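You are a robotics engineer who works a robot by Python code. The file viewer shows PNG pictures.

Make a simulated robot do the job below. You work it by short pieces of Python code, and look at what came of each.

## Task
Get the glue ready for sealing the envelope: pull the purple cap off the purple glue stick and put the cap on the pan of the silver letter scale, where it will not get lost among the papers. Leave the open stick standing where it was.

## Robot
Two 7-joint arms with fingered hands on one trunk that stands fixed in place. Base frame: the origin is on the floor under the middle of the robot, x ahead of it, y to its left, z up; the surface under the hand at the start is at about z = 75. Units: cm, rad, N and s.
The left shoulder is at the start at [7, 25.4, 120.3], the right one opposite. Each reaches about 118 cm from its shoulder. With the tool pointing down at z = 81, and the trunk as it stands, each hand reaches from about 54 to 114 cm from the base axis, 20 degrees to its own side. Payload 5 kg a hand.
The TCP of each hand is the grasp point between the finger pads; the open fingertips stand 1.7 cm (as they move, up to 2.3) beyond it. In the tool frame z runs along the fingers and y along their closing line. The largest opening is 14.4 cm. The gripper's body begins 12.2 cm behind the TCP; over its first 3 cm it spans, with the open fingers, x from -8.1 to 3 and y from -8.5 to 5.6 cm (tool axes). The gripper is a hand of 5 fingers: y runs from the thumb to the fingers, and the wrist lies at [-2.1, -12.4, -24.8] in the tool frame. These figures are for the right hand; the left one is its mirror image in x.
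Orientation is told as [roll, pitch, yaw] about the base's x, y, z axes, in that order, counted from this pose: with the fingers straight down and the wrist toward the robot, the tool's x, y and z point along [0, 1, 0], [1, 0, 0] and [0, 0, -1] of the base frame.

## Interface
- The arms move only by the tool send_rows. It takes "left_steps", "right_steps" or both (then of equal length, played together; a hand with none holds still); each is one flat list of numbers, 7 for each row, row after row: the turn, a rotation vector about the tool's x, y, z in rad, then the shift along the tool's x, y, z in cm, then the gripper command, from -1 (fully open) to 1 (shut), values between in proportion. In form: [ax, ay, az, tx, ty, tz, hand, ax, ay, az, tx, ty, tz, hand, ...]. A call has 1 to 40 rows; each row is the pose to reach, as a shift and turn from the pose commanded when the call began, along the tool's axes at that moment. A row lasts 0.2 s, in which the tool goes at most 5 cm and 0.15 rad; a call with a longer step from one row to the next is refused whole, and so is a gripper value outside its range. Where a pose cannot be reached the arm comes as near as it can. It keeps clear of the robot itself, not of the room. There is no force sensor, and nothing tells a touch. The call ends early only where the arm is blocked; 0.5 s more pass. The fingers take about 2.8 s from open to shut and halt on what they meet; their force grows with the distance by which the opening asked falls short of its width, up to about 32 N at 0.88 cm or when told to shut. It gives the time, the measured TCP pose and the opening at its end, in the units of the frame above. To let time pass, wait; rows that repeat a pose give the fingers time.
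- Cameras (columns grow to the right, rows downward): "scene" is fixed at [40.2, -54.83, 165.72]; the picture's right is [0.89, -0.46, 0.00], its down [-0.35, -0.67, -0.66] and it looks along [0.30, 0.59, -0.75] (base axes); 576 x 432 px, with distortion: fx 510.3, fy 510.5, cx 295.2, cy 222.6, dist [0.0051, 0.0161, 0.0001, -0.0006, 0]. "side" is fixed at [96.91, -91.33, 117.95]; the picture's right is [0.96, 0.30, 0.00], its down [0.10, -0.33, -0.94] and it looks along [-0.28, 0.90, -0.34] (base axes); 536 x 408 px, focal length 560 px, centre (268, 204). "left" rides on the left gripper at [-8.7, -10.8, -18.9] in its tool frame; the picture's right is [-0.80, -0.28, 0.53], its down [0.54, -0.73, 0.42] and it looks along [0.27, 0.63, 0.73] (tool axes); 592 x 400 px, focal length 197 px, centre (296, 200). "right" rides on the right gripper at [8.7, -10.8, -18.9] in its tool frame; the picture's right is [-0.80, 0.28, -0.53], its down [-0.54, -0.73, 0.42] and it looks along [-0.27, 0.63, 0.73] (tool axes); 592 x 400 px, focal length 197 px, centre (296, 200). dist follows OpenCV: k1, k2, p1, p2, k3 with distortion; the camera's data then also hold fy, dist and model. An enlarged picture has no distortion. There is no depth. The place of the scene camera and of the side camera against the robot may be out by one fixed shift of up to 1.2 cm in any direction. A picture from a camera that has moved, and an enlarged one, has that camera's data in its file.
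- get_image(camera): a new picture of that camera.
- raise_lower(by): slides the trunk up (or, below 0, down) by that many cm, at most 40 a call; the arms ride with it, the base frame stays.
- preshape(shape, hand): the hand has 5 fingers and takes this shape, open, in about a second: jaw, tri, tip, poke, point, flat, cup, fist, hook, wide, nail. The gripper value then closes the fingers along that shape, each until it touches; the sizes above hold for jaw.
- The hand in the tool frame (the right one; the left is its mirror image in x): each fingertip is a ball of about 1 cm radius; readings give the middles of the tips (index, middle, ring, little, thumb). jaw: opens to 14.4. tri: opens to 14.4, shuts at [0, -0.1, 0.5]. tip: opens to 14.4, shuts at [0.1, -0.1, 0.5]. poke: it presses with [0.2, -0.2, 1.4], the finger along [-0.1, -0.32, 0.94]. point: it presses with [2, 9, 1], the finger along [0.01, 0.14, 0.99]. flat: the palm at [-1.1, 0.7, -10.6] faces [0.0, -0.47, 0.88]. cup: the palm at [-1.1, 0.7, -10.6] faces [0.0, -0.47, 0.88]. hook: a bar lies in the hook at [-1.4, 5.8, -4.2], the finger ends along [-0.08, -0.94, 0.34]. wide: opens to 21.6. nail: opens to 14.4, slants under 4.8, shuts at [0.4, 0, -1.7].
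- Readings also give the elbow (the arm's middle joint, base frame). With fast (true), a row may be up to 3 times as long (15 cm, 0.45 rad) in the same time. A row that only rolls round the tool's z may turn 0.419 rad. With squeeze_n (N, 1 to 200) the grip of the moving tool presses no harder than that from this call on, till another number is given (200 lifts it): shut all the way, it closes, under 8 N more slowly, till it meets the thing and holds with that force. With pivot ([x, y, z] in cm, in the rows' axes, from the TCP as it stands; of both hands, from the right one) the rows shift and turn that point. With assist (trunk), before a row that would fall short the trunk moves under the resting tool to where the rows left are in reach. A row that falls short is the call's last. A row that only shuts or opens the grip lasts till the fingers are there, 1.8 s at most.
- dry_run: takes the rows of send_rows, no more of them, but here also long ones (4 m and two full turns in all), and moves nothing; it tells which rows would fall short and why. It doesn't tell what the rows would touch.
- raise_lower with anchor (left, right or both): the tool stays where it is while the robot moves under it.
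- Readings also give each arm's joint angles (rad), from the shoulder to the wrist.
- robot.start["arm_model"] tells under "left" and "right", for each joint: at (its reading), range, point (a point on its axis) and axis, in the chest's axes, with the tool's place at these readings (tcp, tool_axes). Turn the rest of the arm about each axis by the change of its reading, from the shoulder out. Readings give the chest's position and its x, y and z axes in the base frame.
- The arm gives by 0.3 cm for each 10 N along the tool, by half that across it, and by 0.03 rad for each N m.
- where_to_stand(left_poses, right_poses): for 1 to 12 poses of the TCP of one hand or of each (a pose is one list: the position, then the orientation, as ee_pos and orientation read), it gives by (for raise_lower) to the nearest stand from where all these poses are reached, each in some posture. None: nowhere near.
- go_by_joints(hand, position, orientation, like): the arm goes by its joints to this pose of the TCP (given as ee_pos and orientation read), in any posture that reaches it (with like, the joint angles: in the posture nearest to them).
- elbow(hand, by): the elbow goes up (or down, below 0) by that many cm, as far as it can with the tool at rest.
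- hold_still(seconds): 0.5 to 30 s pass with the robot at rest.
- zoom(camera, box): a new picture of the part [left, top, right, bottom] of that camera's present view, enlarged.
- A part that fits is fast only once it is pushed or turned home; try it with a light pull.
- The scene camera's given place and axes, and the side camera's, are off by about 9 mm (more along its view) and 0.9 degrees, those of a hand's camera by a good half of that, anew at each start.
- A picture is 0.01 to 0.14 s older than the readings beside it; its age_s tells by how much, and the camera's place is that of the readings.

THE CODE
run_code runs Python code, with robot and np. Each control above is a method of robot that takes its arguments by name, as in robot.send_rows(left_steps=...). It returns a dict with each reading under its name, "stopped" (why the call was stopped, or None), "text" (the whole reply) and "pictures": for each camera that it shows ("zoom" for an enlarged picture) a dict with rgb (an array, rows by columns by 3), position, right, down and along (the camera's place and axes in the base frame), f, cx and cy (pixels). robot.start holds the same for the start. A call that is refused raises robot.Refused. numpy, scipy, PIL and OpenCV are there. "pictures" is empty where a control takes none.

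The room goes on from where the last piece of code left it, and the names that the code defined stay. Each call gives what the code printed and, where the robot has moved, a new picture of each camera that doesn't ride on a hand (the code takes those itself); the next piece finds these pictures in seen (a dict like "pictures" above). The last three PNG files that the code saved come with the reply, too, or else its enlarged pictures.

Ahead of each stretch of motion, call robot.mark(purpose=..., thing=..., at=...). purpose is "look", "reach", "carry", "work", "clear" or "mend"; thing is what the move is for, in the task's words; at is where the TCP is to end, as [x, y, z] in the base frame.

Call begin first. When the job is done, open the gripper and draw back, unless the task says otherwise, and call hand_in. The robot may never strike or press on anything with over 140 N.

Request:
begin()

```text
The code runs in /workdir/runs/start0.
time_s: 0.0
left_ee_pos: [84.2, 15.47, 104.38]
left_orientation: [0.002, 0.001, -0.001]
left_finger_gap: 14.34
left_shape: jaw
left_fingertips: [[-0.94, 8.05, 0.5], [1.57, 8.14, 0.6], [3.99, 8.34, 0.03], [6.14, 7.97, -2.62], [0.03, -8.27, 0.3]]
left_joint angles: [1.061, 0.36, -0.569, 1.684, 0.529, -1.833, 0.595]
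left_elbow: [47.53, 40.24, 101.35]
right_ee_pos: [72.86, -40.37, 96.74]
right_orientation: [0.0, 0.002, 0.0]
right_finger_gap: 14.36
right_shape: jaw
right_fingertips: [[0.93, 8.11, 0.47], [-1.62, 8.23, 0.59], [-3.91, 8.24, 0.04], [-6.05, 7.94, -2.59], [-0.02, -8.28, 0.29]]
right_joint angles: [0.887, 1.107, -0.677, 1.976, -2.154, 1.408, -2.475]
right_elbow: [26.5, -66.02, 107.96]
trunk travel left (down, up): [-30.0, 64.0]
chest position: [0.71, -0.14, 120.18]
chest axes: [[1.0, 0.0, -0.0059], [0.0, 1.0, 0.0014], [0.0059, -0.0014, 1.0]]
at 0 s; pictures: scene, side
```

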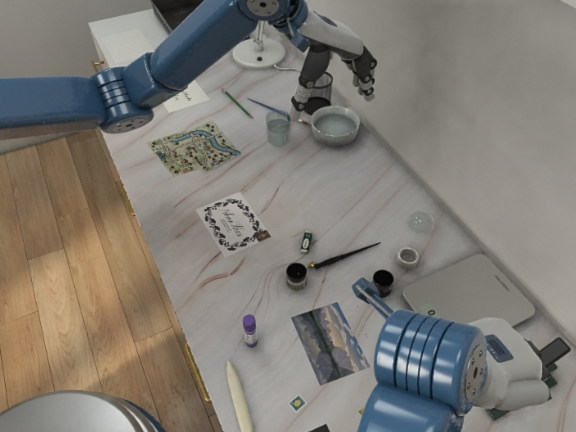

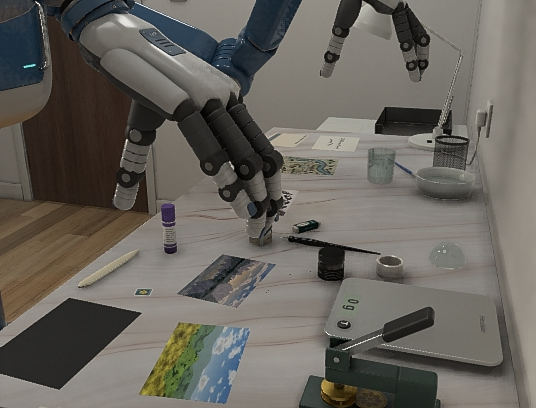

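```python
from PIL import Image
import json
print(robot.start.keys())
for k,v in robot.start['pictures'].items():
    print(k,{a:b for a,b in v.items() if a!='rgb'})
z1=robot.zoom(camera='scene',box=[220,300,280,360])
z2=robot.zoom(camera='side',box=[135,195,205,265])
z3=robot.zoom(camera='side',box=[310,260,520,400])
for z in (z1,z2,z3):
    print(z['pictures'].keys(), {a:(b if a!='rgb' else b.shape) for a,b in z['pictures']['zoom'].items()})
print(robot.start['arm_model'])
```

```text
dict_keys(['stopped', 'text', 'time_s', 'left_ee_pos', 'left_orientation', 'left_finger_gap', 'left_shape', 'left_fingertips', 'left_joint angles', 'left_elbow', 'right_ee_pos', 'right_orientation', 'right_finger_gap', 'right_shape', 'right_fingertips', 'right_joint angles', 'right_elbow', 'trunk travel left (down, up)', 'chest position', 'chest axes', 'pictures', 'arm_model'])
scene {'position': array([ 40.2 , -54.83, 165.72]), 'right': array([ 0.8885, -0.4589,  0.    ]), 'down': array([-0.3451, -0.6682, -0.6591]), 'along': array([ 0.3024,  0.5856, -0.7521]), 'f': 510.3, 'cx': 295.2, 'cy': 222.6, 'fy': 510.5, 'dist': array([ 0.0051,  0.0161,  0.0001, -0.0006,  0.    ]), 'model': 'radial', 'age_s': 0.082}
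right {'position': array([ 62.04, -31.71, 115.46]), 'right': array([ 0.2847, -0.7969,  0.5327]), 'down': array([-0.7264, -0.542 , -0.4226]), 'along': array([ 0.6255, -0.2667, -0.7332]), 'f': 196.7, 'cx': 296.0, 'cy': 200.0, 'age_s': 0.029}
left {'position': array([ 73.44,   6.61, 123.2 ]), 'right': array([-0.2844, -0.7955, -0.535 ]), 'down': array([-0.7264,  0.543 , -0.4214]), 'along': array([ 0.6257,  0.2687, -0.7322]), 'f': 196.7, 'cx': 296.0, 'cy': 200.0, 'age_s': 0.041}
side {'position': array([ 96.91, -91.33, 117.95]), 'right': array([0.9552, 0.2959, 0.    ]), 'down': array([ 0.1011, -0.3264, -0.9398]), 'along': array([-0.2781,  0.8977, -0.3417]), 'f': 560.5, 'cx': 268.0, 'cy': 204.0, 'age_s': 0.08}
dict_keys(['zoom']) {'position': array([ 40.2 , -54.83, 165.72]), 'right': array([ 0.8885, -0.4589,  0.    ]), 'down': array([-0.3451, -0.6682, -0.6591]), 'along': array([ 0.3024,  0.5856, -0.7521]), 'f': 3706.3, 'cx': 615.9, 'cy': -561.8, 'age_s': 0.082, 'rgb': (435, 576, 3)}
dict_keys(['zoom']) {'position': array([ 96.91, -91.33, 117.95]), 'right': array([0.9552, 0.2959, 0.    ]), 'down': array([ 0.1011, -0.3264, -0.9398]), 'along': array([-0.2781,  0.8977, -0.3417]), 'f': 3266.8, 'cx': 839.2, 'cy': 52.5, 'age_s': 0.08, 'rgb': (408, 536, 3)}
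dict_keys(['zoom']) {'position': array([ 96.91, -91.33, 117.95]), 'right': array([0.9552, 0.2959, 0.    ]), 'down': array([ 0.1011, -0.3264, -0.9398]), 'along': array([-0.2781,  0.8977, -0.3417]), 'f': 1430.6, 'cx': -107.2, 'cy': -112.7, 'age_s': 0.08, 'rgb': (408, 536, 3)}
{'left': {'at': [1.06168, 0.35936, -0.5695, 1.68477, 0.52849, -1.83329, 0.59568], 'range': [[-1.15192, 2.96706], [-0.40143, 2.56563], [-2.56563, 2.56563], [0.03491, 2.51327], [-2.86234, 2.86234], [-2.00713, 2.00713], [-3.00197, 3.00197]], 'point': [[6.29, 17.34, 0.06], [6.29, 25.54, 0.05], [17.8, 30.47, -6.3], [46.68, 40.19, -18.83], [56.34, 33.75, -10.55], [70.3, 17.87, 9.85], [73.66, 17.86, 5.49]], 'axis': [[0.0, -1.0, 0.0014], [0.4822, 0.0012, 0.8761], [-0.8201, -0.351, 0.4519], [-0.0006, -0.7893, -0.614], [-0.4752, 0.5405, -0.6943], [-0.4442, -0.8285, -0.341], [-0.6103, 0.0011, 0.7922]], 'slides': [False, False, False, False, False, False, False], 'tcp': [83.0, 15.7, -14.84], 'tool_axes': [[-0.0003, 1.0, -0.0017], [0.9999, 0.0003, 0.0106], [0.0106, -0.0017, -0.9999]]}, 'right': {'at': [0.88645, 1.10636, -0.67806, 1.97589, -2.15409, 1.40813, -2.47488], 'range': [[-1.15192, 2.96706], [-0.40143, 2.56563], [-2.56563, 2.56563], [0.03491, 2.51327], [-2.86234, 2.86234], [-2.00713, 2.00713], [-3.00197, 3.00197]], 'point': [[6.29, -17.0, 0.11], [6.29, -25.2, 0.12], [11.18, -37.76, -3.81], [25.86, -66.08, -12.08], [38.13, -60.13, -7.88], [59.07, -42.18, 2.22], [62.43, -42.19, -2.14]], 'axis': [[0.0, -1.0, 0.0014], [-0.6275, -0.0011, -0.7786], [0.3487, -0.8945, -0.2798], [-0.1486, -0.3475, 0.9258], [0.713, 0.6111, 0.3438], [-0.4901, 0.785, -0.3789], [0.6103, -0.0014, -0.7922]], 'slides': [False, False, False, False, False, False, False], 'tcp': [71.76, -40.09, -22.47], 'tool_axes': [[-0.0003, 1.0, -0.002], [0.9999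, 0.0003, 0.0106], [0.0106, -0.002, -0.9999]]}}
at 0 s; pictures: 002_zoom.png, 003_zoom.png, 004_zoom.png
```

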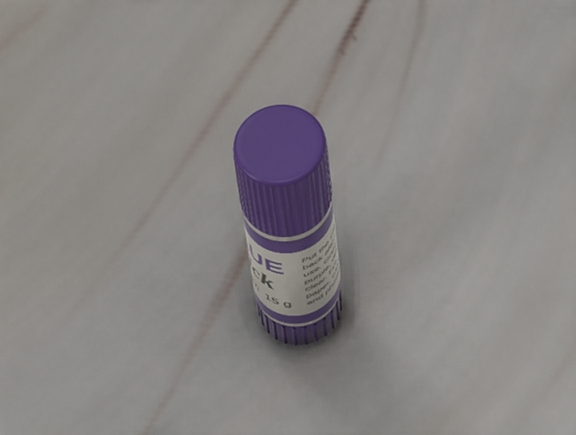

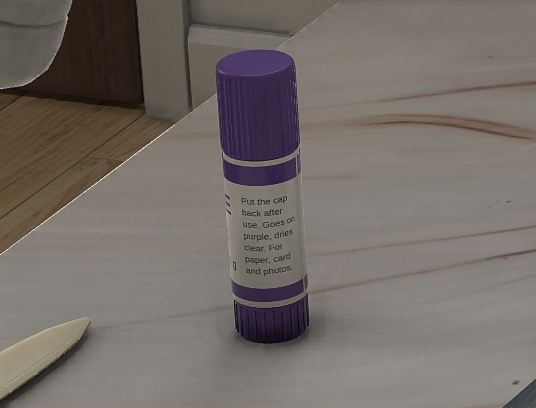

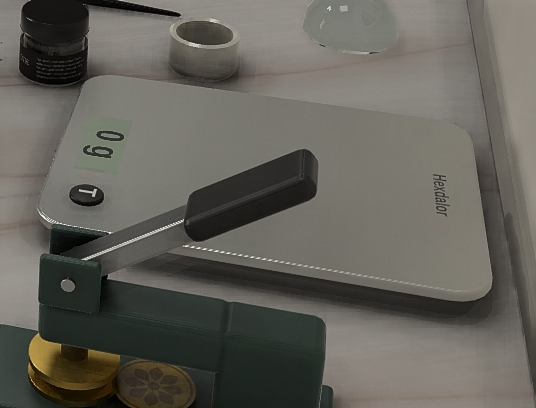

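```python
import cv2
from scipy.spatial.transform import Rotation as Rot
def ray(p,u,v):
    x=(u-p['cx'])/p['f']; y=(v-p['cy'])/p.get('fy',p['f'])
    if 'dist' in p:
        K=np.array([[p['f'],0,p['cx']],[0,p.get('fy',p['f']),p['cy']],[0,0,1.]])
        x,y=cv2.undistortPoints(np.array([[[u,v]]],float),K,np.array(p['dist']))[0,0]
    d=np.array(p['along'])+x*np.array(p['right'])+y*np.array(p['down'])
    return np.array(p['position'],float),d/np.linalg.norm(d)
def tri(*rays):
    A=np.zeros((3,3));b=np.zeros(3)
    for o,d in rays:
        M=np.eye(3)-np.outer(d,d);A+=M;b+=M@o
    P=np.linalg.solve(A,b)
    return P,[np.linalg.norm(np.cross(P-o,d)) for o,d in rays]
def onz(r,z):
    o,d=r; return o+d*(z-o[2])/d[2]
def proj(p,P):
    v=np.array(P,float)-p['position']
    zz=v@p['along']
    return np.array([p['cx']+p['f']*(v@p['right'])/zz,p['cy']+p.get('fy',p['f'])*(v@p['down'])/zz])
Z1,Z2,Z3=[z['pictures']['zoom'] for z in (z1,z2,z3)]
print('top',tri(ray(Z1,280,143),ray(Z2,255.5,63)))
print('bot',tri(ray(Z1,300,312),ray(Z2,272,327)))
for z in (74,75,76):
    print(z,onz(ray(Z1,300,312),z),onz(ray(Z2,272,327),z))
for k in ('left','right','scene'):
    im=robot.get_image(camera=k)['pictures'][k]
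    I=Image.fromarray(im['rgb']); I=I.resize((I.width*2,I.height*2),Image.LANCZOS); I.save(k+'.png')
```

```text
top (array([54.03812062, -9.34407719, 84.92436176]), [np.float64(0.7016254414700281), np.float64(0.7016254414700279)])
bot (array([53.9972611 , -9.34369511, 76.31596037]), [np.float64(0.6771927930986245), np.float64(0.6771927930986353)])
74 [54.88640298 -7.61229956 74.        ] [51.41549808 -5.7744287  74.        ]
75 [54.72628084 -8.12710222 75.        ] [52.45064033 -7.72108562 75.        ]
76 [54.5661587  -8.64190489 76.        ] [53.48578258 -9.66774253 76.        ]
at 0 s; pictures: left.png, right.png, scene.png
```

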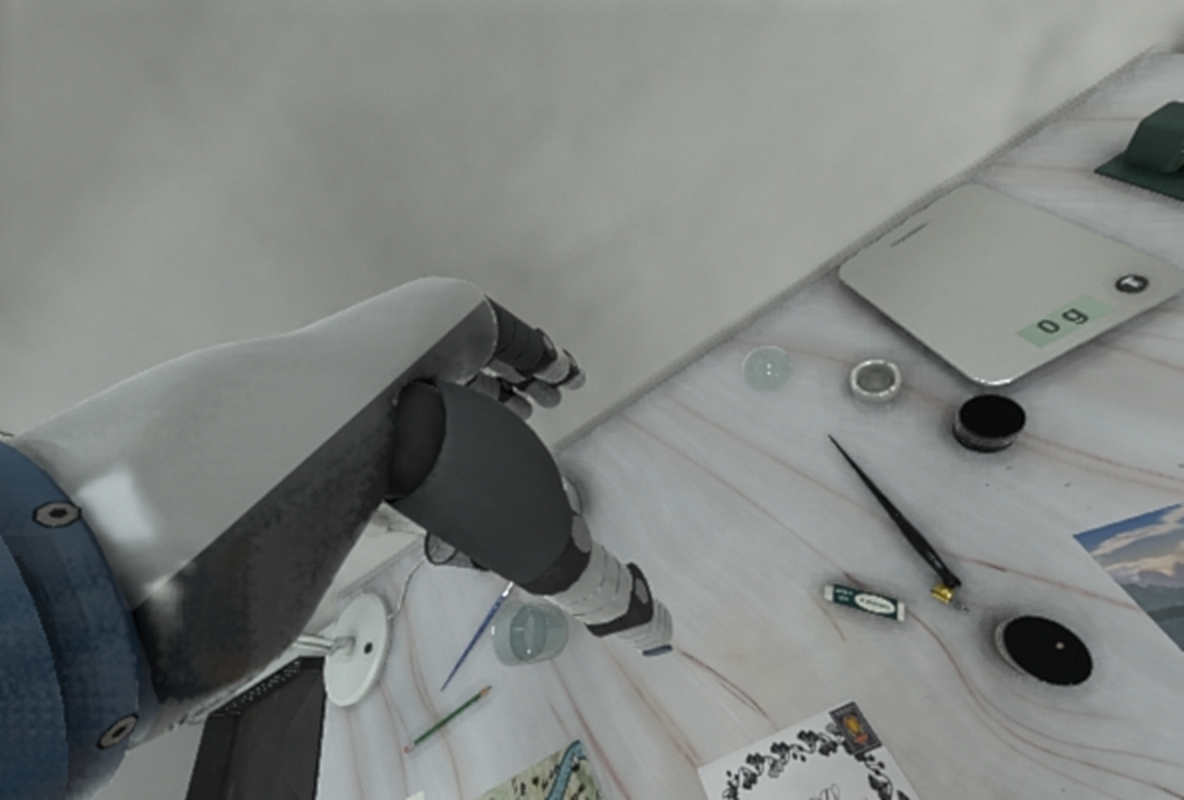

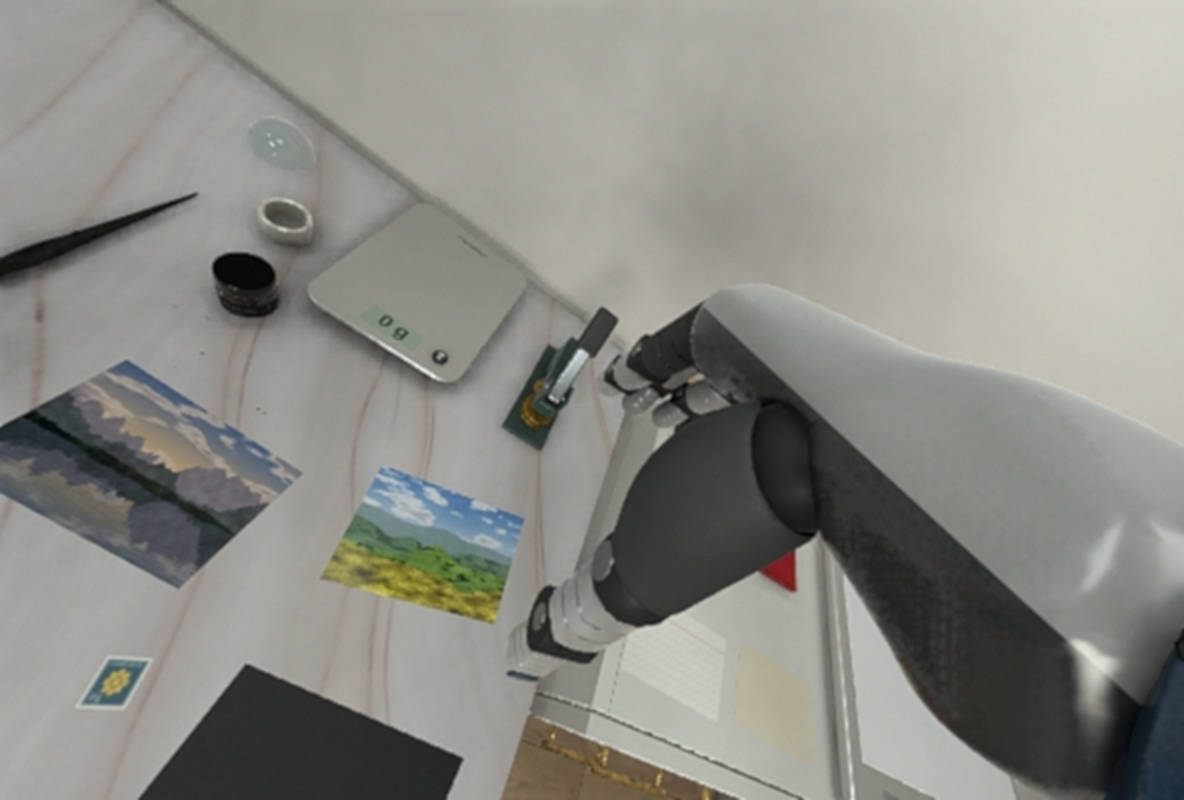

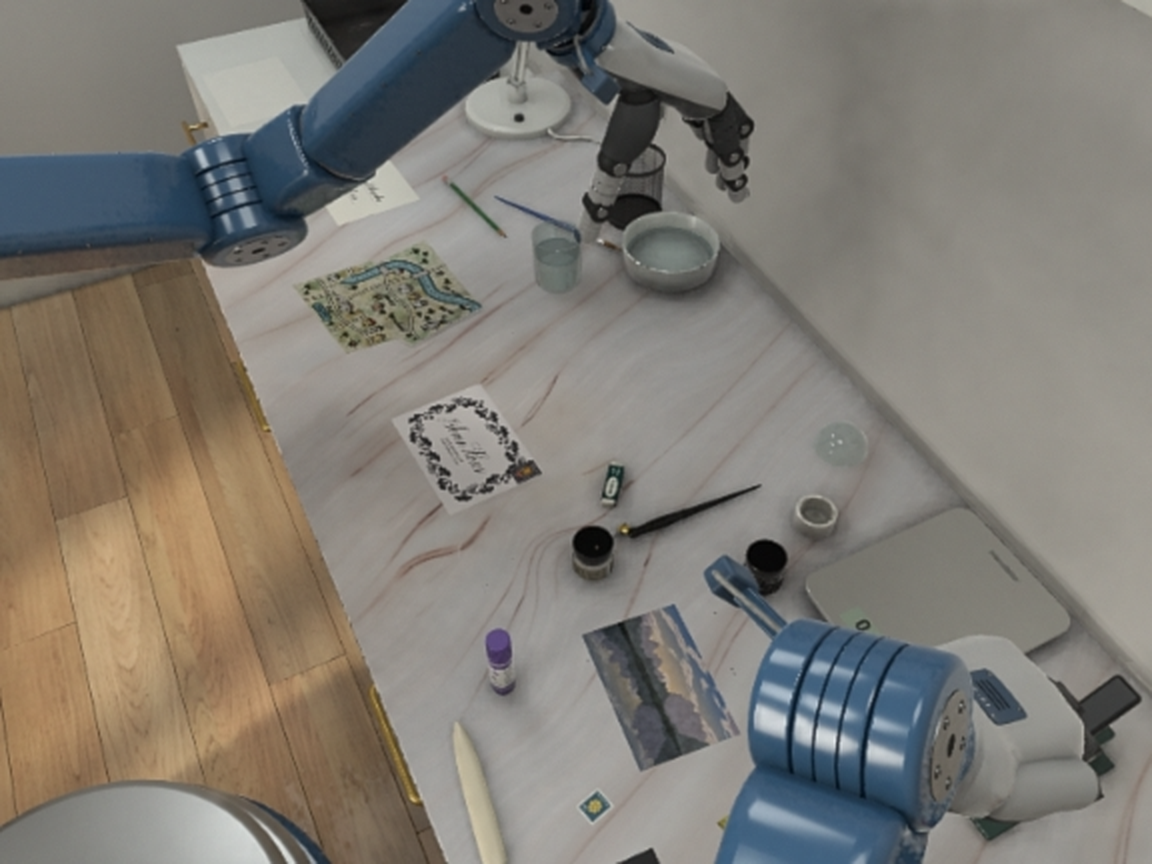

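```python
def zm(cam,box,name,scale=2):
    p=robot.zoom(camera=cam,box=box)['pictures']['zoom']
    I=Image.fromarray(p['rgb']); I=I.resize((I.width*scale,I.height*scale),Image.LANCZOS); I.save(name+'.png')
    q=dict(p); q['f']=p['f']*scale; q['cx']=p['cx']*scale; q['cy']=p['cy']*scale; q['cam']=cam; q['rgb']=np.array(I)
    print(name,I.size,q['f'],q['cx'],q['cy'])
    return q
A_sc=zm('scene',[190,230,440,420],'a_sc')
A_sd=zm('side',[60,180,400,408],'a_sd')
A_r=zm('right',[0,80,400,370],'a_r')
```

```text
a_sc (1152, 870) 2341.0 485.0 -34.0
a_sd (1072, 816) 1767.2 655.8 172.8
a_r (1184, 800) 542.8 816.6 331.0
at 0 s; pictures: a_sc.png, a_sd.png, a_r.png
```

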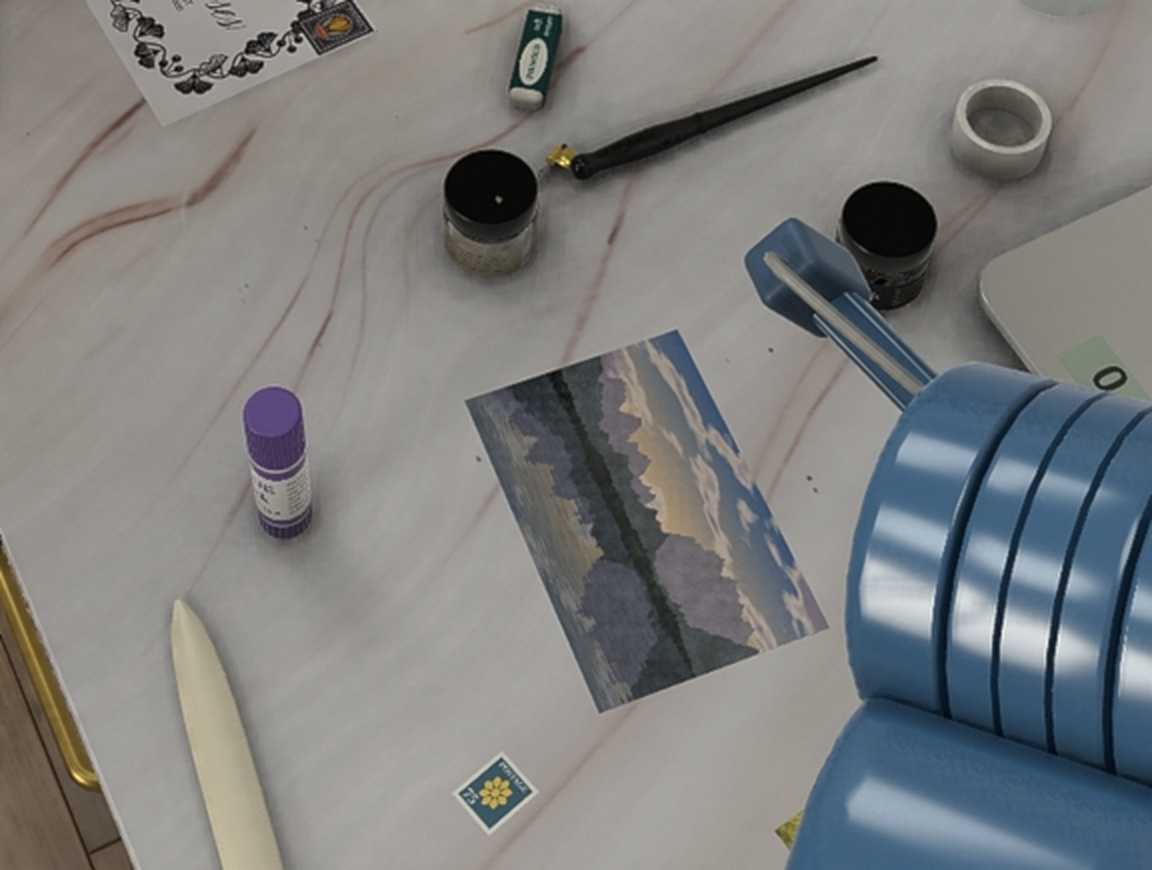

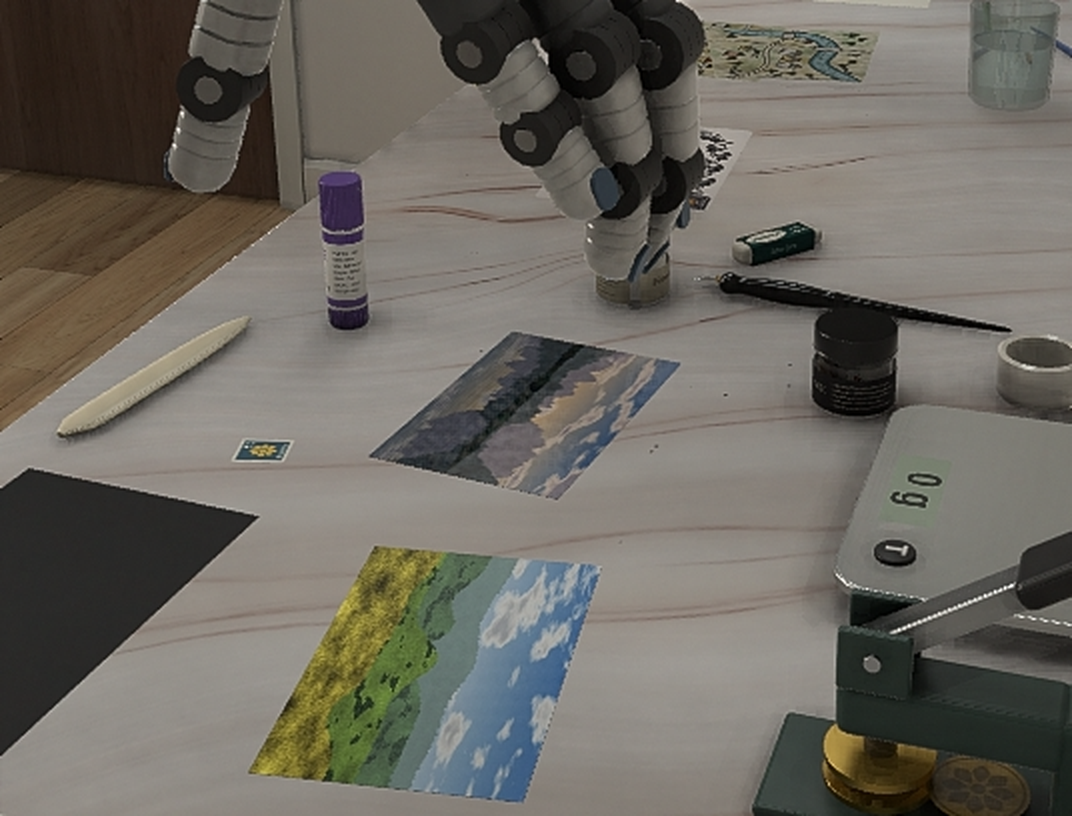

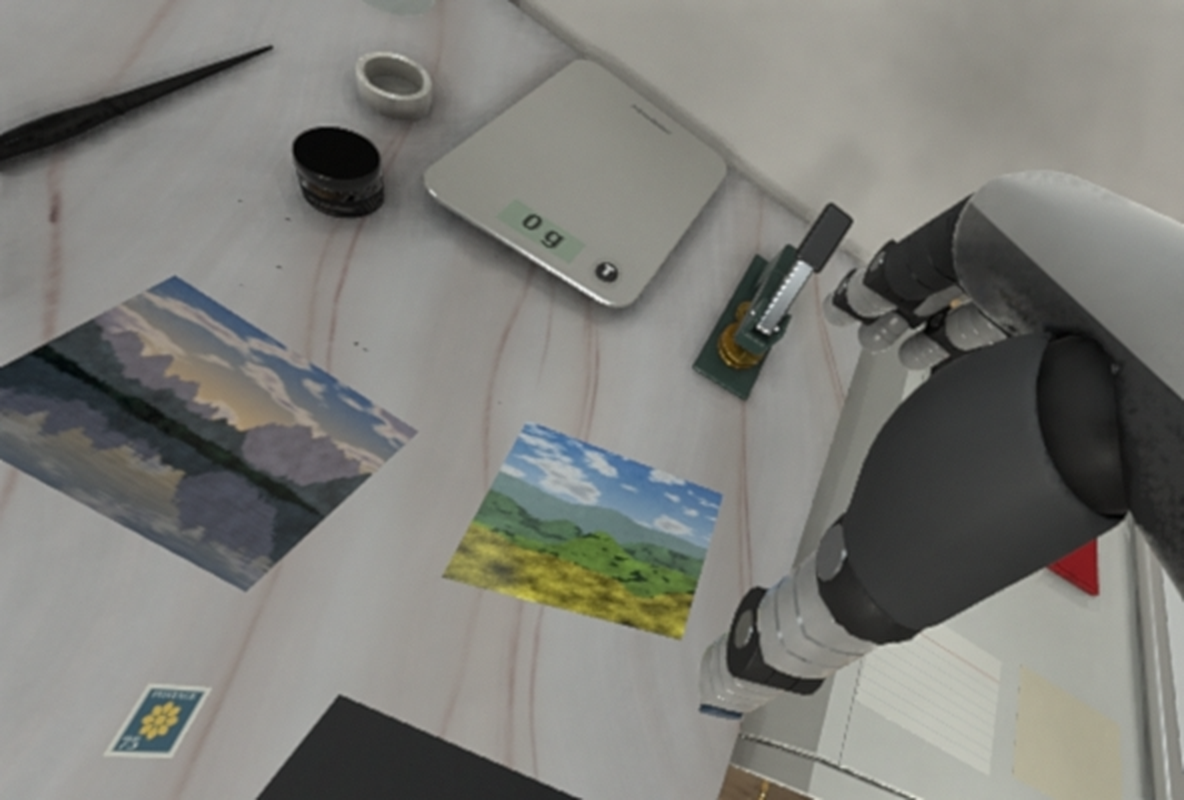

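```python
A_l=zm('left',[250,80,592,400],'a_l')
B_sd=zm('side',[290,0,470,110],'b_sd')
B_sc=zm('scene',[140,30,400,220],'b_sc')
```

```text
a_l (1184, 800) 491.8 444.0 300.0
b_sd (1072, 816) 3338.0 -131.0 1215.0
b_sc (1152, 870) 2262.0 687.2 867.2
at 0 s; pictures: a_l.png, b_sd.png, b_sc.png
```

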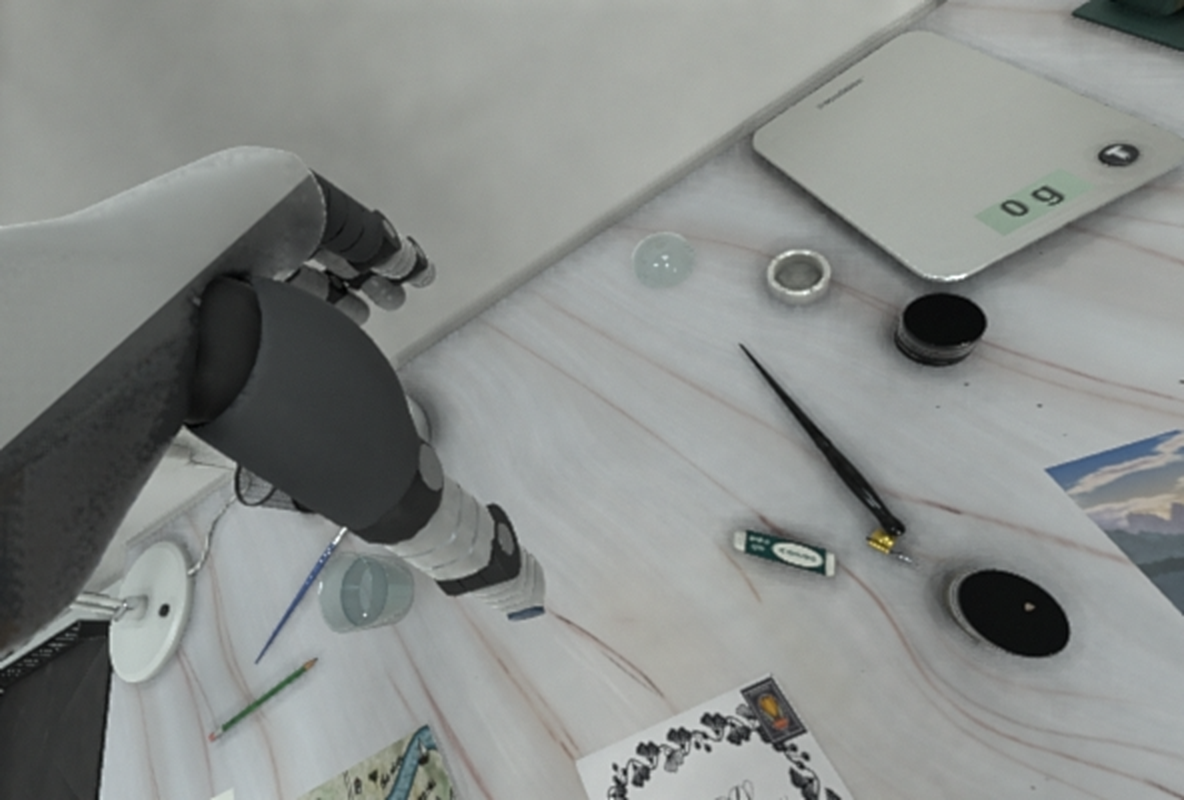

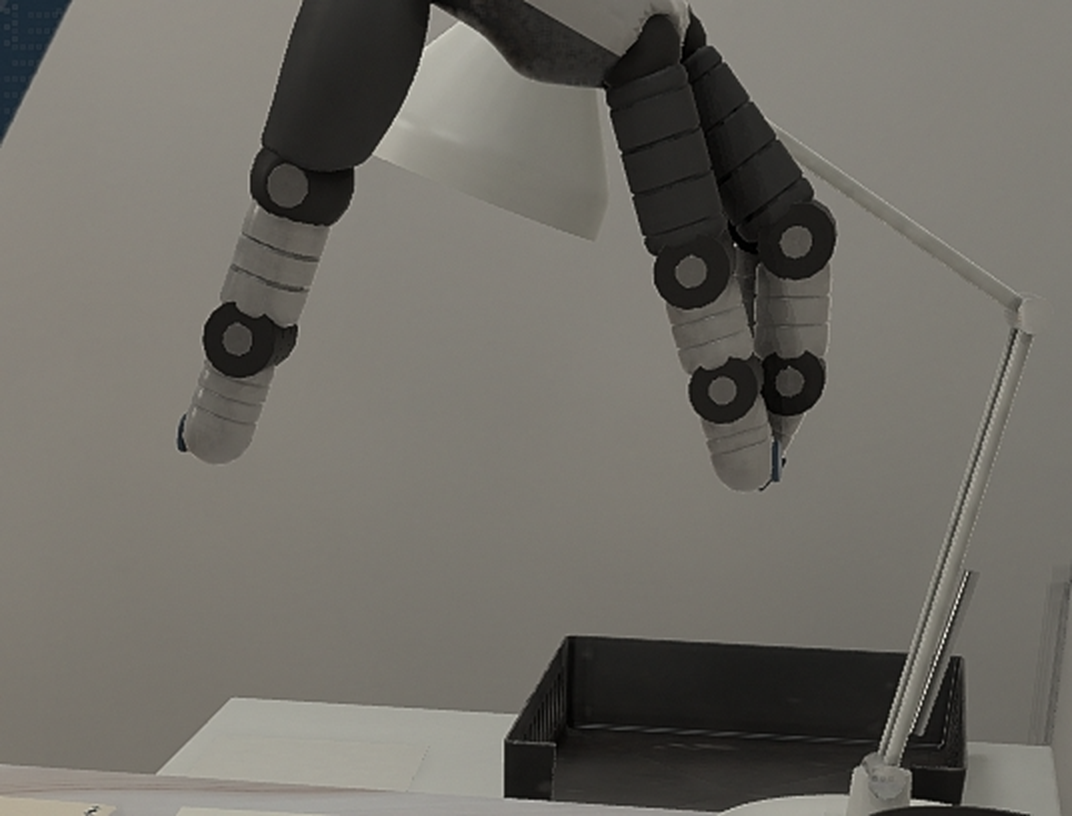

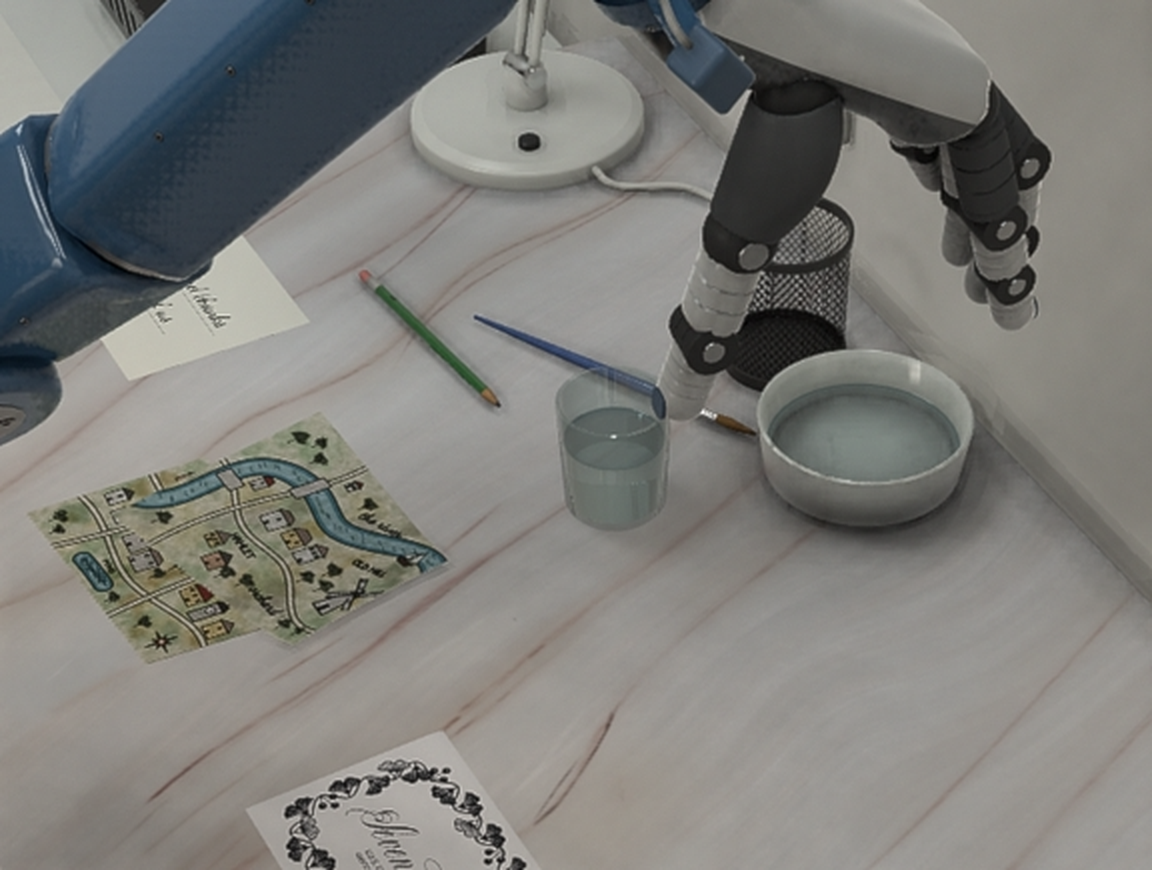

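```python
from scipy.optimize import least_squares
R0=np.array([[0,1,0],[1,0,0],[0,0,-1.]]).T
def Rof(o): return Rot.from_euler('xyz',o).as_matrix()@R0
def oof(R): return Rot.from_matrix(R@R0.T).as_euler('xyz')
def tipw(r,h,i): return np.array(r[h+'_ee_pos'])+Rof(r[h+'_orientation'])@np.array(r[h+'_fingertips'][i])
for p,c in ((Z1,'scene'),(Z2,'side'),(Z3,'side')): p['cam']=c
S=robot.start
obs=[] # (pic, name, u, v, sigma_px)
def ob(p,s=1.5,**k):
    for n,(u,v) in k.items(): obs.append((p,n,u,v,s))
ob(A_sc,t_L1=(465,401),t_L2=(677,329),t_L3=(829,628),t_L4=(600,713),t_st=(495,792),pen=(877,59),jar2=(889,218),jar1=(491,187),ring=(1003,114),t_sp1=(771,350),t_sp2=(809,478),t_G1=(775,832),t_I3=(374,33))
ob(A_sd,t_L1=(513,332),t_L2=(681,362),t_L3=(558,499),t_L4=(369,456),t_st=(264,450),pen=(1012,330),t_G1=(374,546),t_G2=(602,566),t_G3=(524,802),t_G4=(248,772),t_K=(259,517),T=(895,551),t_sp1=(725,395),t_sp2=(656,447),ring=(1038,352),t_I2=(753,130),t_M2=(880,32))
ob(A_r,t_L2=(175,275),t_L3=(417,432),t_L4=(246,591),t_st=(159,720),pen=(273,47),t_G1=(443,576),t_G2=(526,422),t_G3=(722,494),t_G4=(682,640),t_K=(340,695),T=(607,271),t_sp1=(279,267),t_sp2=(356,343),jar2=(337,152),ring=(394,76))
ob(A_l,t_L2=(1045,469),pen=(740,344),T=(1119,154),t_sp1=(1039,405),jar2=(944,319),ring=(799,272),t_I2=(576,760),t_I3=(773,674),brush=(256,662),lampb=(164,610))
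ob(A_l,3,jar1=(1014,612))
ob(B_sc,t_I2=(442,731),brush=(474,317),lampb=(529,141),t_M2=(319,412))
ob(Z1,3,top=(280,143)); ob(Z2,3,top=(255.5,63))
known={'Lth0':tipw(S,'left',4),'Lix0':tipw(S,'left',0),'Rth0':tipw(S,'right',4)}
ob(B_sd,4,Lth0=(219,430),Lix0=(743,460)); ob(B_sc,4,Lth0=(684,396),Lix0=(1012,310)); ob(A_sd,4,Rth0=(203,160))
ob(A_l,5,Lth0=(517,590),Lix0=(417,270)); 
cams=['scene','side','left','right']
def corr(p,c):
    # c: shift (camera axes), rotvec (camera axes)
    Rc=np.array([p['right'],p['down'],p['along']]).T
    q=dict(p); q['position']=np.array(p['position'])+Rc@c[:3]
    Rn=Rc@Rot.from_rotvec(c[3:]).as_matrix()
    q['right'],q['down'],q['along']=Rn.T
    return q
def solve(verbose=True):
    global CC,PT,ZT
    names=sorted({o[1] for o in obs if o[1] not in known})
    names=[n for n in names if n.startswith('t_') or sum(o[1]==n for o in obs)>1]
    x0=[0]*24+[75.]
    for n in names:
        rs=[ray(o[0],o[2],o[3]) for o in obs if o[1]==n]
        x0+=list(tri(*rs)[0] if len(rs)>1 else onz(rs[0],75))
    def un(x): return {c:x[6*i:6*i+6] for i,c in enumerate(cams)},x[24],{n:x[25+3*i:28+3*i] for i,n in enumerate(names)}
    def res(x,show=False):
        C,zt,P=un(x); P={**P,**known}; r=[]
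        for p,n,u,v,s in obs:
            if n not in P: continue
            e=(proj(corr(p,C[p['cam']]),P[n])-[u,v]); r+=list(e/s)
            if show and np.abs(e/s).max()>1.5: print(p['cam'],n,e.round(1))
        for c in cams:
            k=1 if c in('scene','side') else .6
            r+=list(C[c][:3]/(0.6*k))+list(C[c][3:]/(0.01*k))
        for n in names:
            if n.startswith('t_'): r.append((P[n][2]-zt)/0.03)
        r.append((zt-75)/1.)
        return np.array(r)
    s=least_squares(res,np.array(x0,float),loss='soft_l1',f_scale=2)
    CC,ZT,PT=un(s.x); res(s.x,verbose)
    cov=np.linalg.inv(s.jac.T@s.jac); sd=un(np.sqrt(np.diag(cov)))
    print('table',ZT,sd[1],'cost',s.cost)
    if verbose:
        for c in cams: print(c,CC[c][:3].round(2),np.degrees(CC[c][3:]).round(2))
        for n in names:
            if not n.startswith('t_'): print(n,PT[n].round(2),sd[2][n].round(2))
solve()
def cp(p): return corr(p,CC[p['cam']])
```

```text
table 74.99088118765407 0.1354254773717371 cost 16.56891440300408
scene [-0.2   1.05  0.11] [-0.43  0.05 -0.42]
side [-0.08  0.17 -0.19] [-0.51  0.24  0.04]
left [-0.3   0.29 -0.47] [-0.11  0.54  0.57]
right [ 0.05 -0.13  0.13] [ 0.07  0.12 -0.28]
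T [ 87.88 -27.41  76.97] [0.14 0.17 0.15]
brush [84.71 62.98 74.99] [0.48 1.39 1.01]
jar1 [68.01 -1.5  79.33] [0.11 0.18 0.21]
jar2 [ 82.95 -10.95  79.35] [0.12 0.15 0.17]
lampb [94.82 76.04 78.14] [1.13 2.9  1.82]
pen [89.84 -0.49 75.13] [0.12 0.17 0.16]
ring [91.89 -7.48 77.46] [0.12 0.15 0.15]
top [53.97 -9.97 83.67] [0.12 0.2  0.17]
at 0 s; pictures: none, as the robot has not moved
```

```python
c2=cp(Z2); c1=cp(Z1)
ax=PT['top'].copy()
d=(ax-c2['position'])@c2['along']
print('cap dia',(296-216)*d/c2['f'],'body',(303-226)*d/c2['f'],'knob',(310-234)*d/c2['f'])
def h_on_front(p,u,v,r):
    o,dd=ray(p,u,v); 
    # intersect with vertical cylinder
    a=dd[:2]@dd[:2]; b=2*dd[:2]@(o-ax)[:2]; c=(o-ax)[:2]@(o-ax)[:2]-r*r
    t=(-b-np.sqrt(b*b-4*a*c))/(2*a); return o+t*dd
for n,u,v in (('captop',257,76),('capbot',262,161),('band',264,185),('knobtop',271,308),('bottom',273,343)):
    print(n,h_on_front(c2,u,v,1.1).round(2))
# scale corners at pan height
for z in (76.6,76.8):
  print(z)
  for p,pts in ((A_r,[(420,178),(585,53),(733,168),(622,313)]),(A_l,[(746,138),(918,24),(945,288)]),(Z3,[(88,72),(470,124),(497,305),(30,222)])):
    print([onz(ray(cp(p),*q),z).round(1).tolist() for q in pts])
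print('Hexdalor',tri(ray(cp(Z3),440,195),ray(cp(A_r),651,118),ray(cp(A_l),840,93)))
print('0',tri(ray(cp(A_sd),925,481),ray(cp(A_r),532,222),ray(cp(A_l),1014,208),ray(cp(A_sc),1109,378)))
print('embosser handle',tri(ray(cp(Z3),308,155),ray(cp(A_r),841,212)))
print('folder tip',tri(ray(cp(A_sc),179,600),ray(cp(A_sd),249,318)))
print('edge',onz(ray(cp(A_sc),0,530),75),onz(ray(cp(A_sc),135,865),75))
```

```text
cap dia 2.371098631634797 body 2.282182432948492 knob 2.2525437000530566
captop [ 54.47 -10.94  83.65]
capbot [ 54.46 -10.95  80.96]
band [ 54.47 -10.95  80.18]
knobtop [ 54.44 -10.96  76.17]
bottom [ 54.43 -10.97  75.01]
76.6
[[86.3, -13.7, 76.6], [107.9, -13.4, 76.6], [107.4, -30.7, 76.6], [85.6, -30.2, 76.6]]
[[107.3, -13.7, 76.6], [107.2, -30.5, 76.6], [85.5, -13.8, 76.6]]
[[85.6, -13.4, 76.6], [107.5, -13.2, 76.6], [107.6, -30.6, 76.6], [85.5, -30.3, 76.6]]
76.8
[[86.1, -13.8, 76.8], [107.7, -13.5, 76.8], [107.2, -30.7, 76.8], [85.5, -30.2, 76.8]]
[[107.2, -13.6, 76.8], [107.1, -30.4, 76.8], [85.4, -13.7, 76.8]]
[[85.6, -13.8, 76.8], [107.5, -13.6, 76.8], [107.5, -30.9, 76.8], [85.6, -30.6, 76.8]]
Hexdalor (array([105.50949635, -21.79838506,  76.84620196]), [np.float64(0.09644327300454732), np.float64(0.181347521415651), np.float64(0.0965082475776756)])
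0 (array([ 88.13569032, -20.94870493,  76.75976032]), [np.float64(0.008229808067605848), np.float64(0.019042902239862602), np.float64(0.007096449588150459), np.float64(0.02982263473088714)])
embosser handle (array([ 98.10841291, -39.85166654,  88.06693562]), [np.float64(0.2229718527367069), np.float64(0.22297185273670656)])
folder tip (array([ 48.49943766, -11.55384936,  75.1941427 ]), [np.float64(0.013299933875766157), np.float64(0.013299933875764582)])
edge [43.02306272 -5.13190134 75.        ] [ 42.94665574 -20.73442313  75.        ]
at 0 s; pictures: none, as the robot has not moved
```

```python
def Rtilt(roll_deg,yaw_deg=0,pitch_deg=0): return Rof(np.radians([roll_deg,pitch_deg,yaw_deg]))
def row(p0,Ra,p1,Rb,g): return list(Rot.from_matrix(Ra.T@Rb).as_rotvec())+list(Ra.T@(np.array(p1)-p0))+[g]
cur=dict(S)
def pose(h): return np.array(cur[h+'_ee_pos']),Rof(cur[h+'_orientation'])
print(Rtilt(-45).round(2))
AM=S['arm_model']
def fk(h,q,chest=None):
    m=AM[h]; R=np.eye(3); t=np.zeros(3); pts=[]
    for i in range(7):
        a=np.array(m['axis'][i]); a=a/np.linalg.norm(a); p=np.array(m['point'][i])
        pts.append(R@p+t)
        Ri=Rot.from_rotvec(a*(q[i]-m['at'][i])).as_matrix()
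        t=t+R@(p-Ri@p); R=R@Ri
    C=np.array(S['chest axes']).T; cpos=np.array(S['chest position'] if chest is None else chest)
    return cpos+C@(R@np.array(m['tcp'])+t), C@R@np.array(m['tool_axes']).T, [cpos+C@p for p in pts]
for h in ('left','right'):
    p,R,pts=fk(h,S[h+'_joint angles']); print(h,p.round(1),oof(R).round(3),np.round(pts,1).tolist())
for roll in (-45,-55):
  for yaw in (0,-20,20):
    r=robot.dry_run(left_steps=row(*pose('left'),[54,-10,78.5],Rtilt(roll,yaw),0)); print('L',roll,yaw,r['text'])
for roll in (0,15,30):
  for yaw in (0,-20,20):
    r=robot.dry_run(right_steps=row(*pose('right'),[54,-10,82.8],Rtilt(roll,yaw),0)); print('R',roll,yaw,r['text'])
```

```text
[[ 0.    1.    0.  ]
 [ 0.71  0.   -0.71]
 [-0.71  0.   -0.71]]
left [ 83.6  15.6 104.8] [-0.    -0.004  0.001] [[7.0, 17.2, 120.2], [7.0, 25.4, 120.2], [18.5, 30.3, 113.8], [47.3, 40.1, 101.1], [57.0, 33.7, 109.3], [71.1, 17.8, 129.6], [74.4, 17.8, 125.2]]
right [ 72.4 -40.2  97.3] [-0.001 -0.006 -0.   ] [[7.0, -17.1, 120.2], [7.0, -25.3, 120.2], [11.9, -37.9, 116.3], [26.5, -66.2, 107.9], [38.8, -60.3, 112.0], [59.8, -42.4, 122.1], [63.1, -42.4, 117.7]]
L -45 0 every row is in reach
left fingertips at the last pose, as now bent (base frame): [[62.1, -11.0, 78.9], [62.2, -9.3, 77.1], [62.3, -7.3, 75.9], [62.0, -3.9, 76.2], [45.7, -10.3, 78.4]]
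L -45 -20 every row is in reach
left fingertips at the last pose, as now bent (base frame): [[61.2, -13.7, 78.9], [61.9, -12.2, 77.1], [62.7, -10.3, 75.9], [63.6, -7.0, 76.2], [46.1, -7.4, 78.4]]
L -45 20 every row is in reach
left fingertips at the last pose, as now bent (base frame): [[61.9, -8.2, 78.9], [61.4, -6.6, 77.1], [60.8, -4.6, 75.9], [59.4, -1.5, 76.1], [46.2, -13.1, 78.4]]
L -55 0 every row is in reach
left fingertips at the last pose, as now bent (base frame): [[62.1, -11.0, 79.1], [62.2, -9.6, 77.0], [62.3, -7.8, 75.4], [62.0, -4.4, 75.1], [45.7, -10.3, 78.5]]
L -55 -20 every row is in reach
left fingertips at the last pose, as now bent (base frame): [[61.3, -13.7, 79.1], [61.8, -12.4, 77.0], [62.5, -10.8, 75.4], [63.4, -7.5, 75.1], [46.1, -7.4, 78.5]]
L -55 20 every row is in reach
left fingertips at the last pose, as now bent (base frame): [[61.9, -8.1, 79.1], [61.5, -6.8, 77.0], [61.0, -5.1, 75.4], [59.6, -2.0, 75.1], [46.3, -13.1, 78.5]]
R 0 0 every row is in reach
right fingertips at the last pose, as now bent (base frame): [[62.1, -9.0, 82.4], [62.2, -11.5, 82.3], [62.3, -13.8, 82.9], [62.0, -16.0, 85.5], [45.7, -9.9, 82.6]]
R 0 -20 every row is in reach
right fingertips at the last pose, as now bent (base frame): [[61.9, -11.8, 82.4], [61.1, -14.2, 82.3], [60.4, -16.4, 82.9], [59.4, -18.4, 85.5], [46.2, -7.1, 82.6]]
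R 0 20 every row is in reach
right fingertips at the last pose, as now bent (base frame): [[61.3, -6.3, 82.4], [62.2, -8.6, 82.3], [63.1, -10.7, 82.9], [63.6, -12.9, 85.5], [46.2, -12.7, 82.6]]
R 15 0 every row is in reach
right fingertips at the last pose, as now bent (base frame): [[62.1, -8.9, 82.7], [62.2, -11.3, 81.9], [62.3, -13.7, 81.9], [62.0, -16.5, 83.8], [45.7, -9.8, 82.6]]
R 15 -20 every row is in reach
right fingertips at the last pose, as now bent (base frame): [[61.9, -11.7, 82.7], [61.2, -14.0, 81.9], [60.5, -16.3, 81.9], [59.2, -18.8, 83.8], [46.2, -7.0, 82.6]]
R 15 20 every row is in reach
right fingertips at the last pose, as now bent (base frame): [[61.2, -6.2, 82.7], [62.1, -8.4, 81.9], [63.0, -10.6, 81.9], [63.7, -13.3, 83.8], [46.1, -12.7, 82.6]]
R 30 0 every row is in reach
right fingertips at the last pose, as now bent (base frame): [[62.1, -8.9, 82.9], [62.2, -11.0, 81.6], [62.3, -13.3, 81.0], [62.0, -16.5, 82.1], [45.7, -9.8, 82.6]]
R 30 -20 every row is in reach
right fingertips at the last pose, as now bent (base frame): [[61.9, -11.7, 82.9], [61.3, -13.7, 81.6], [60.6, -15.9, 81.0], [59.2, -18.8, 82.1], [46.2, -6.9, 82.6]]
R 30 20 every row is in reach
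right fingertips at the last pose, as now bent (base frame): [[61.2, -6.2, 82.9], [62.0, -8.1, 81.6], [62.9, -10.2, 81.0], [63.7, -13.4, 82.1], [46.1, -12.6, 82.6]]
at 0 s; pictures: scene, side
```

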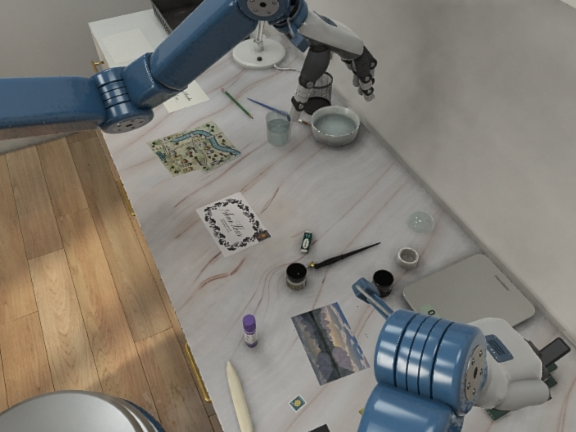

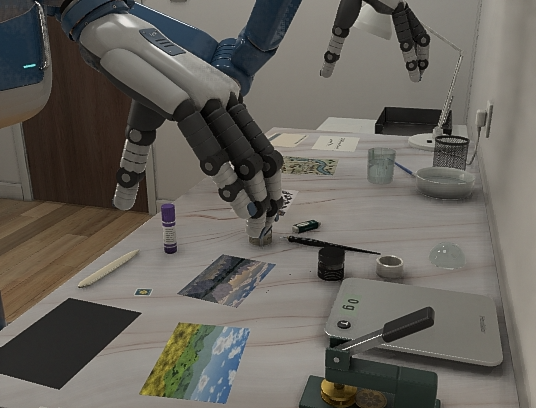

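```python
robot.mark(purpose='reach',thing='purple glue stick',at=[54,-9.7,78.7])
def upd(r,show=True):
    global cur
    cur={**cur,**{k:v for k,v in r.items() if k not in('pictures',)}}
    if show: print(r['text'])
    return r
r=upd(robot.preshape(shape='tip',hand='left'))
C_sd=zm('side',[290,0,470,110],'c_sd')
C_sc=zm('scene',[270,0,400,130],'c_sc')
C_l=zm('left',[100,100,400,380],'c_l')
```

```text
time_s: 0.9
left_ee_pos: [84.19, 15.48, 104.38]
left_orientation: [0.004, 0.001, 0.001]
left_finger_gap: 13.99
left_shape: tip
left_fingertips: [[-0.11, 7.62, 0.6], [1.27, -0.54, -6.0], [3.78, -1.09, -7.4], [5.26, -1.3, -8.01], [0.03, -8.27, 0.3]]
left_joint angles: [1.063, 0.36, -0.571, 1.684, 0.527, -1.834, 0.595]
left_elbow: [47.63, 40.18, 101.21]
right_ee_pos: [72.86, -40.33, 96.74]
right_orientation: [0.001, 0.002, 0.0]
right_finger_gap: 14.36
right_shape: jaw
right_fingertips: [[0.93, 8.11, 0.47], [-1.62, 8.23, 0.59], [-3.91, 8.24, 0.04], [-6.05, 7.94, -2.59], [-0.02, -8.28, 0.29]]
right_joint angles: [0.887, 1.105, -0.679, 1.976, -2.154, 1.408, -2.475]
right_elbow: [26.5, -66.02, 107.96]
trunk travel left (down, up): [-30.0, 64.0]
chest position: [0.7, -0.14, 120.18]
chest axes: [[1.0, 0.0, -0.0058], [0.0, 1.0, 0.0014], [0.0058, -0.0014, 1.0]]
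c_sd (1072, 816) 3338.0 -131.0 1215.0
c_sc (1152, 870) 3426.0 308.6 1491.4
c_l (1184, 800) 562.0 723.4 285.8
at 1 s; pictures: scene, side, c_sd.png, c_sc.png, c_l.png
```

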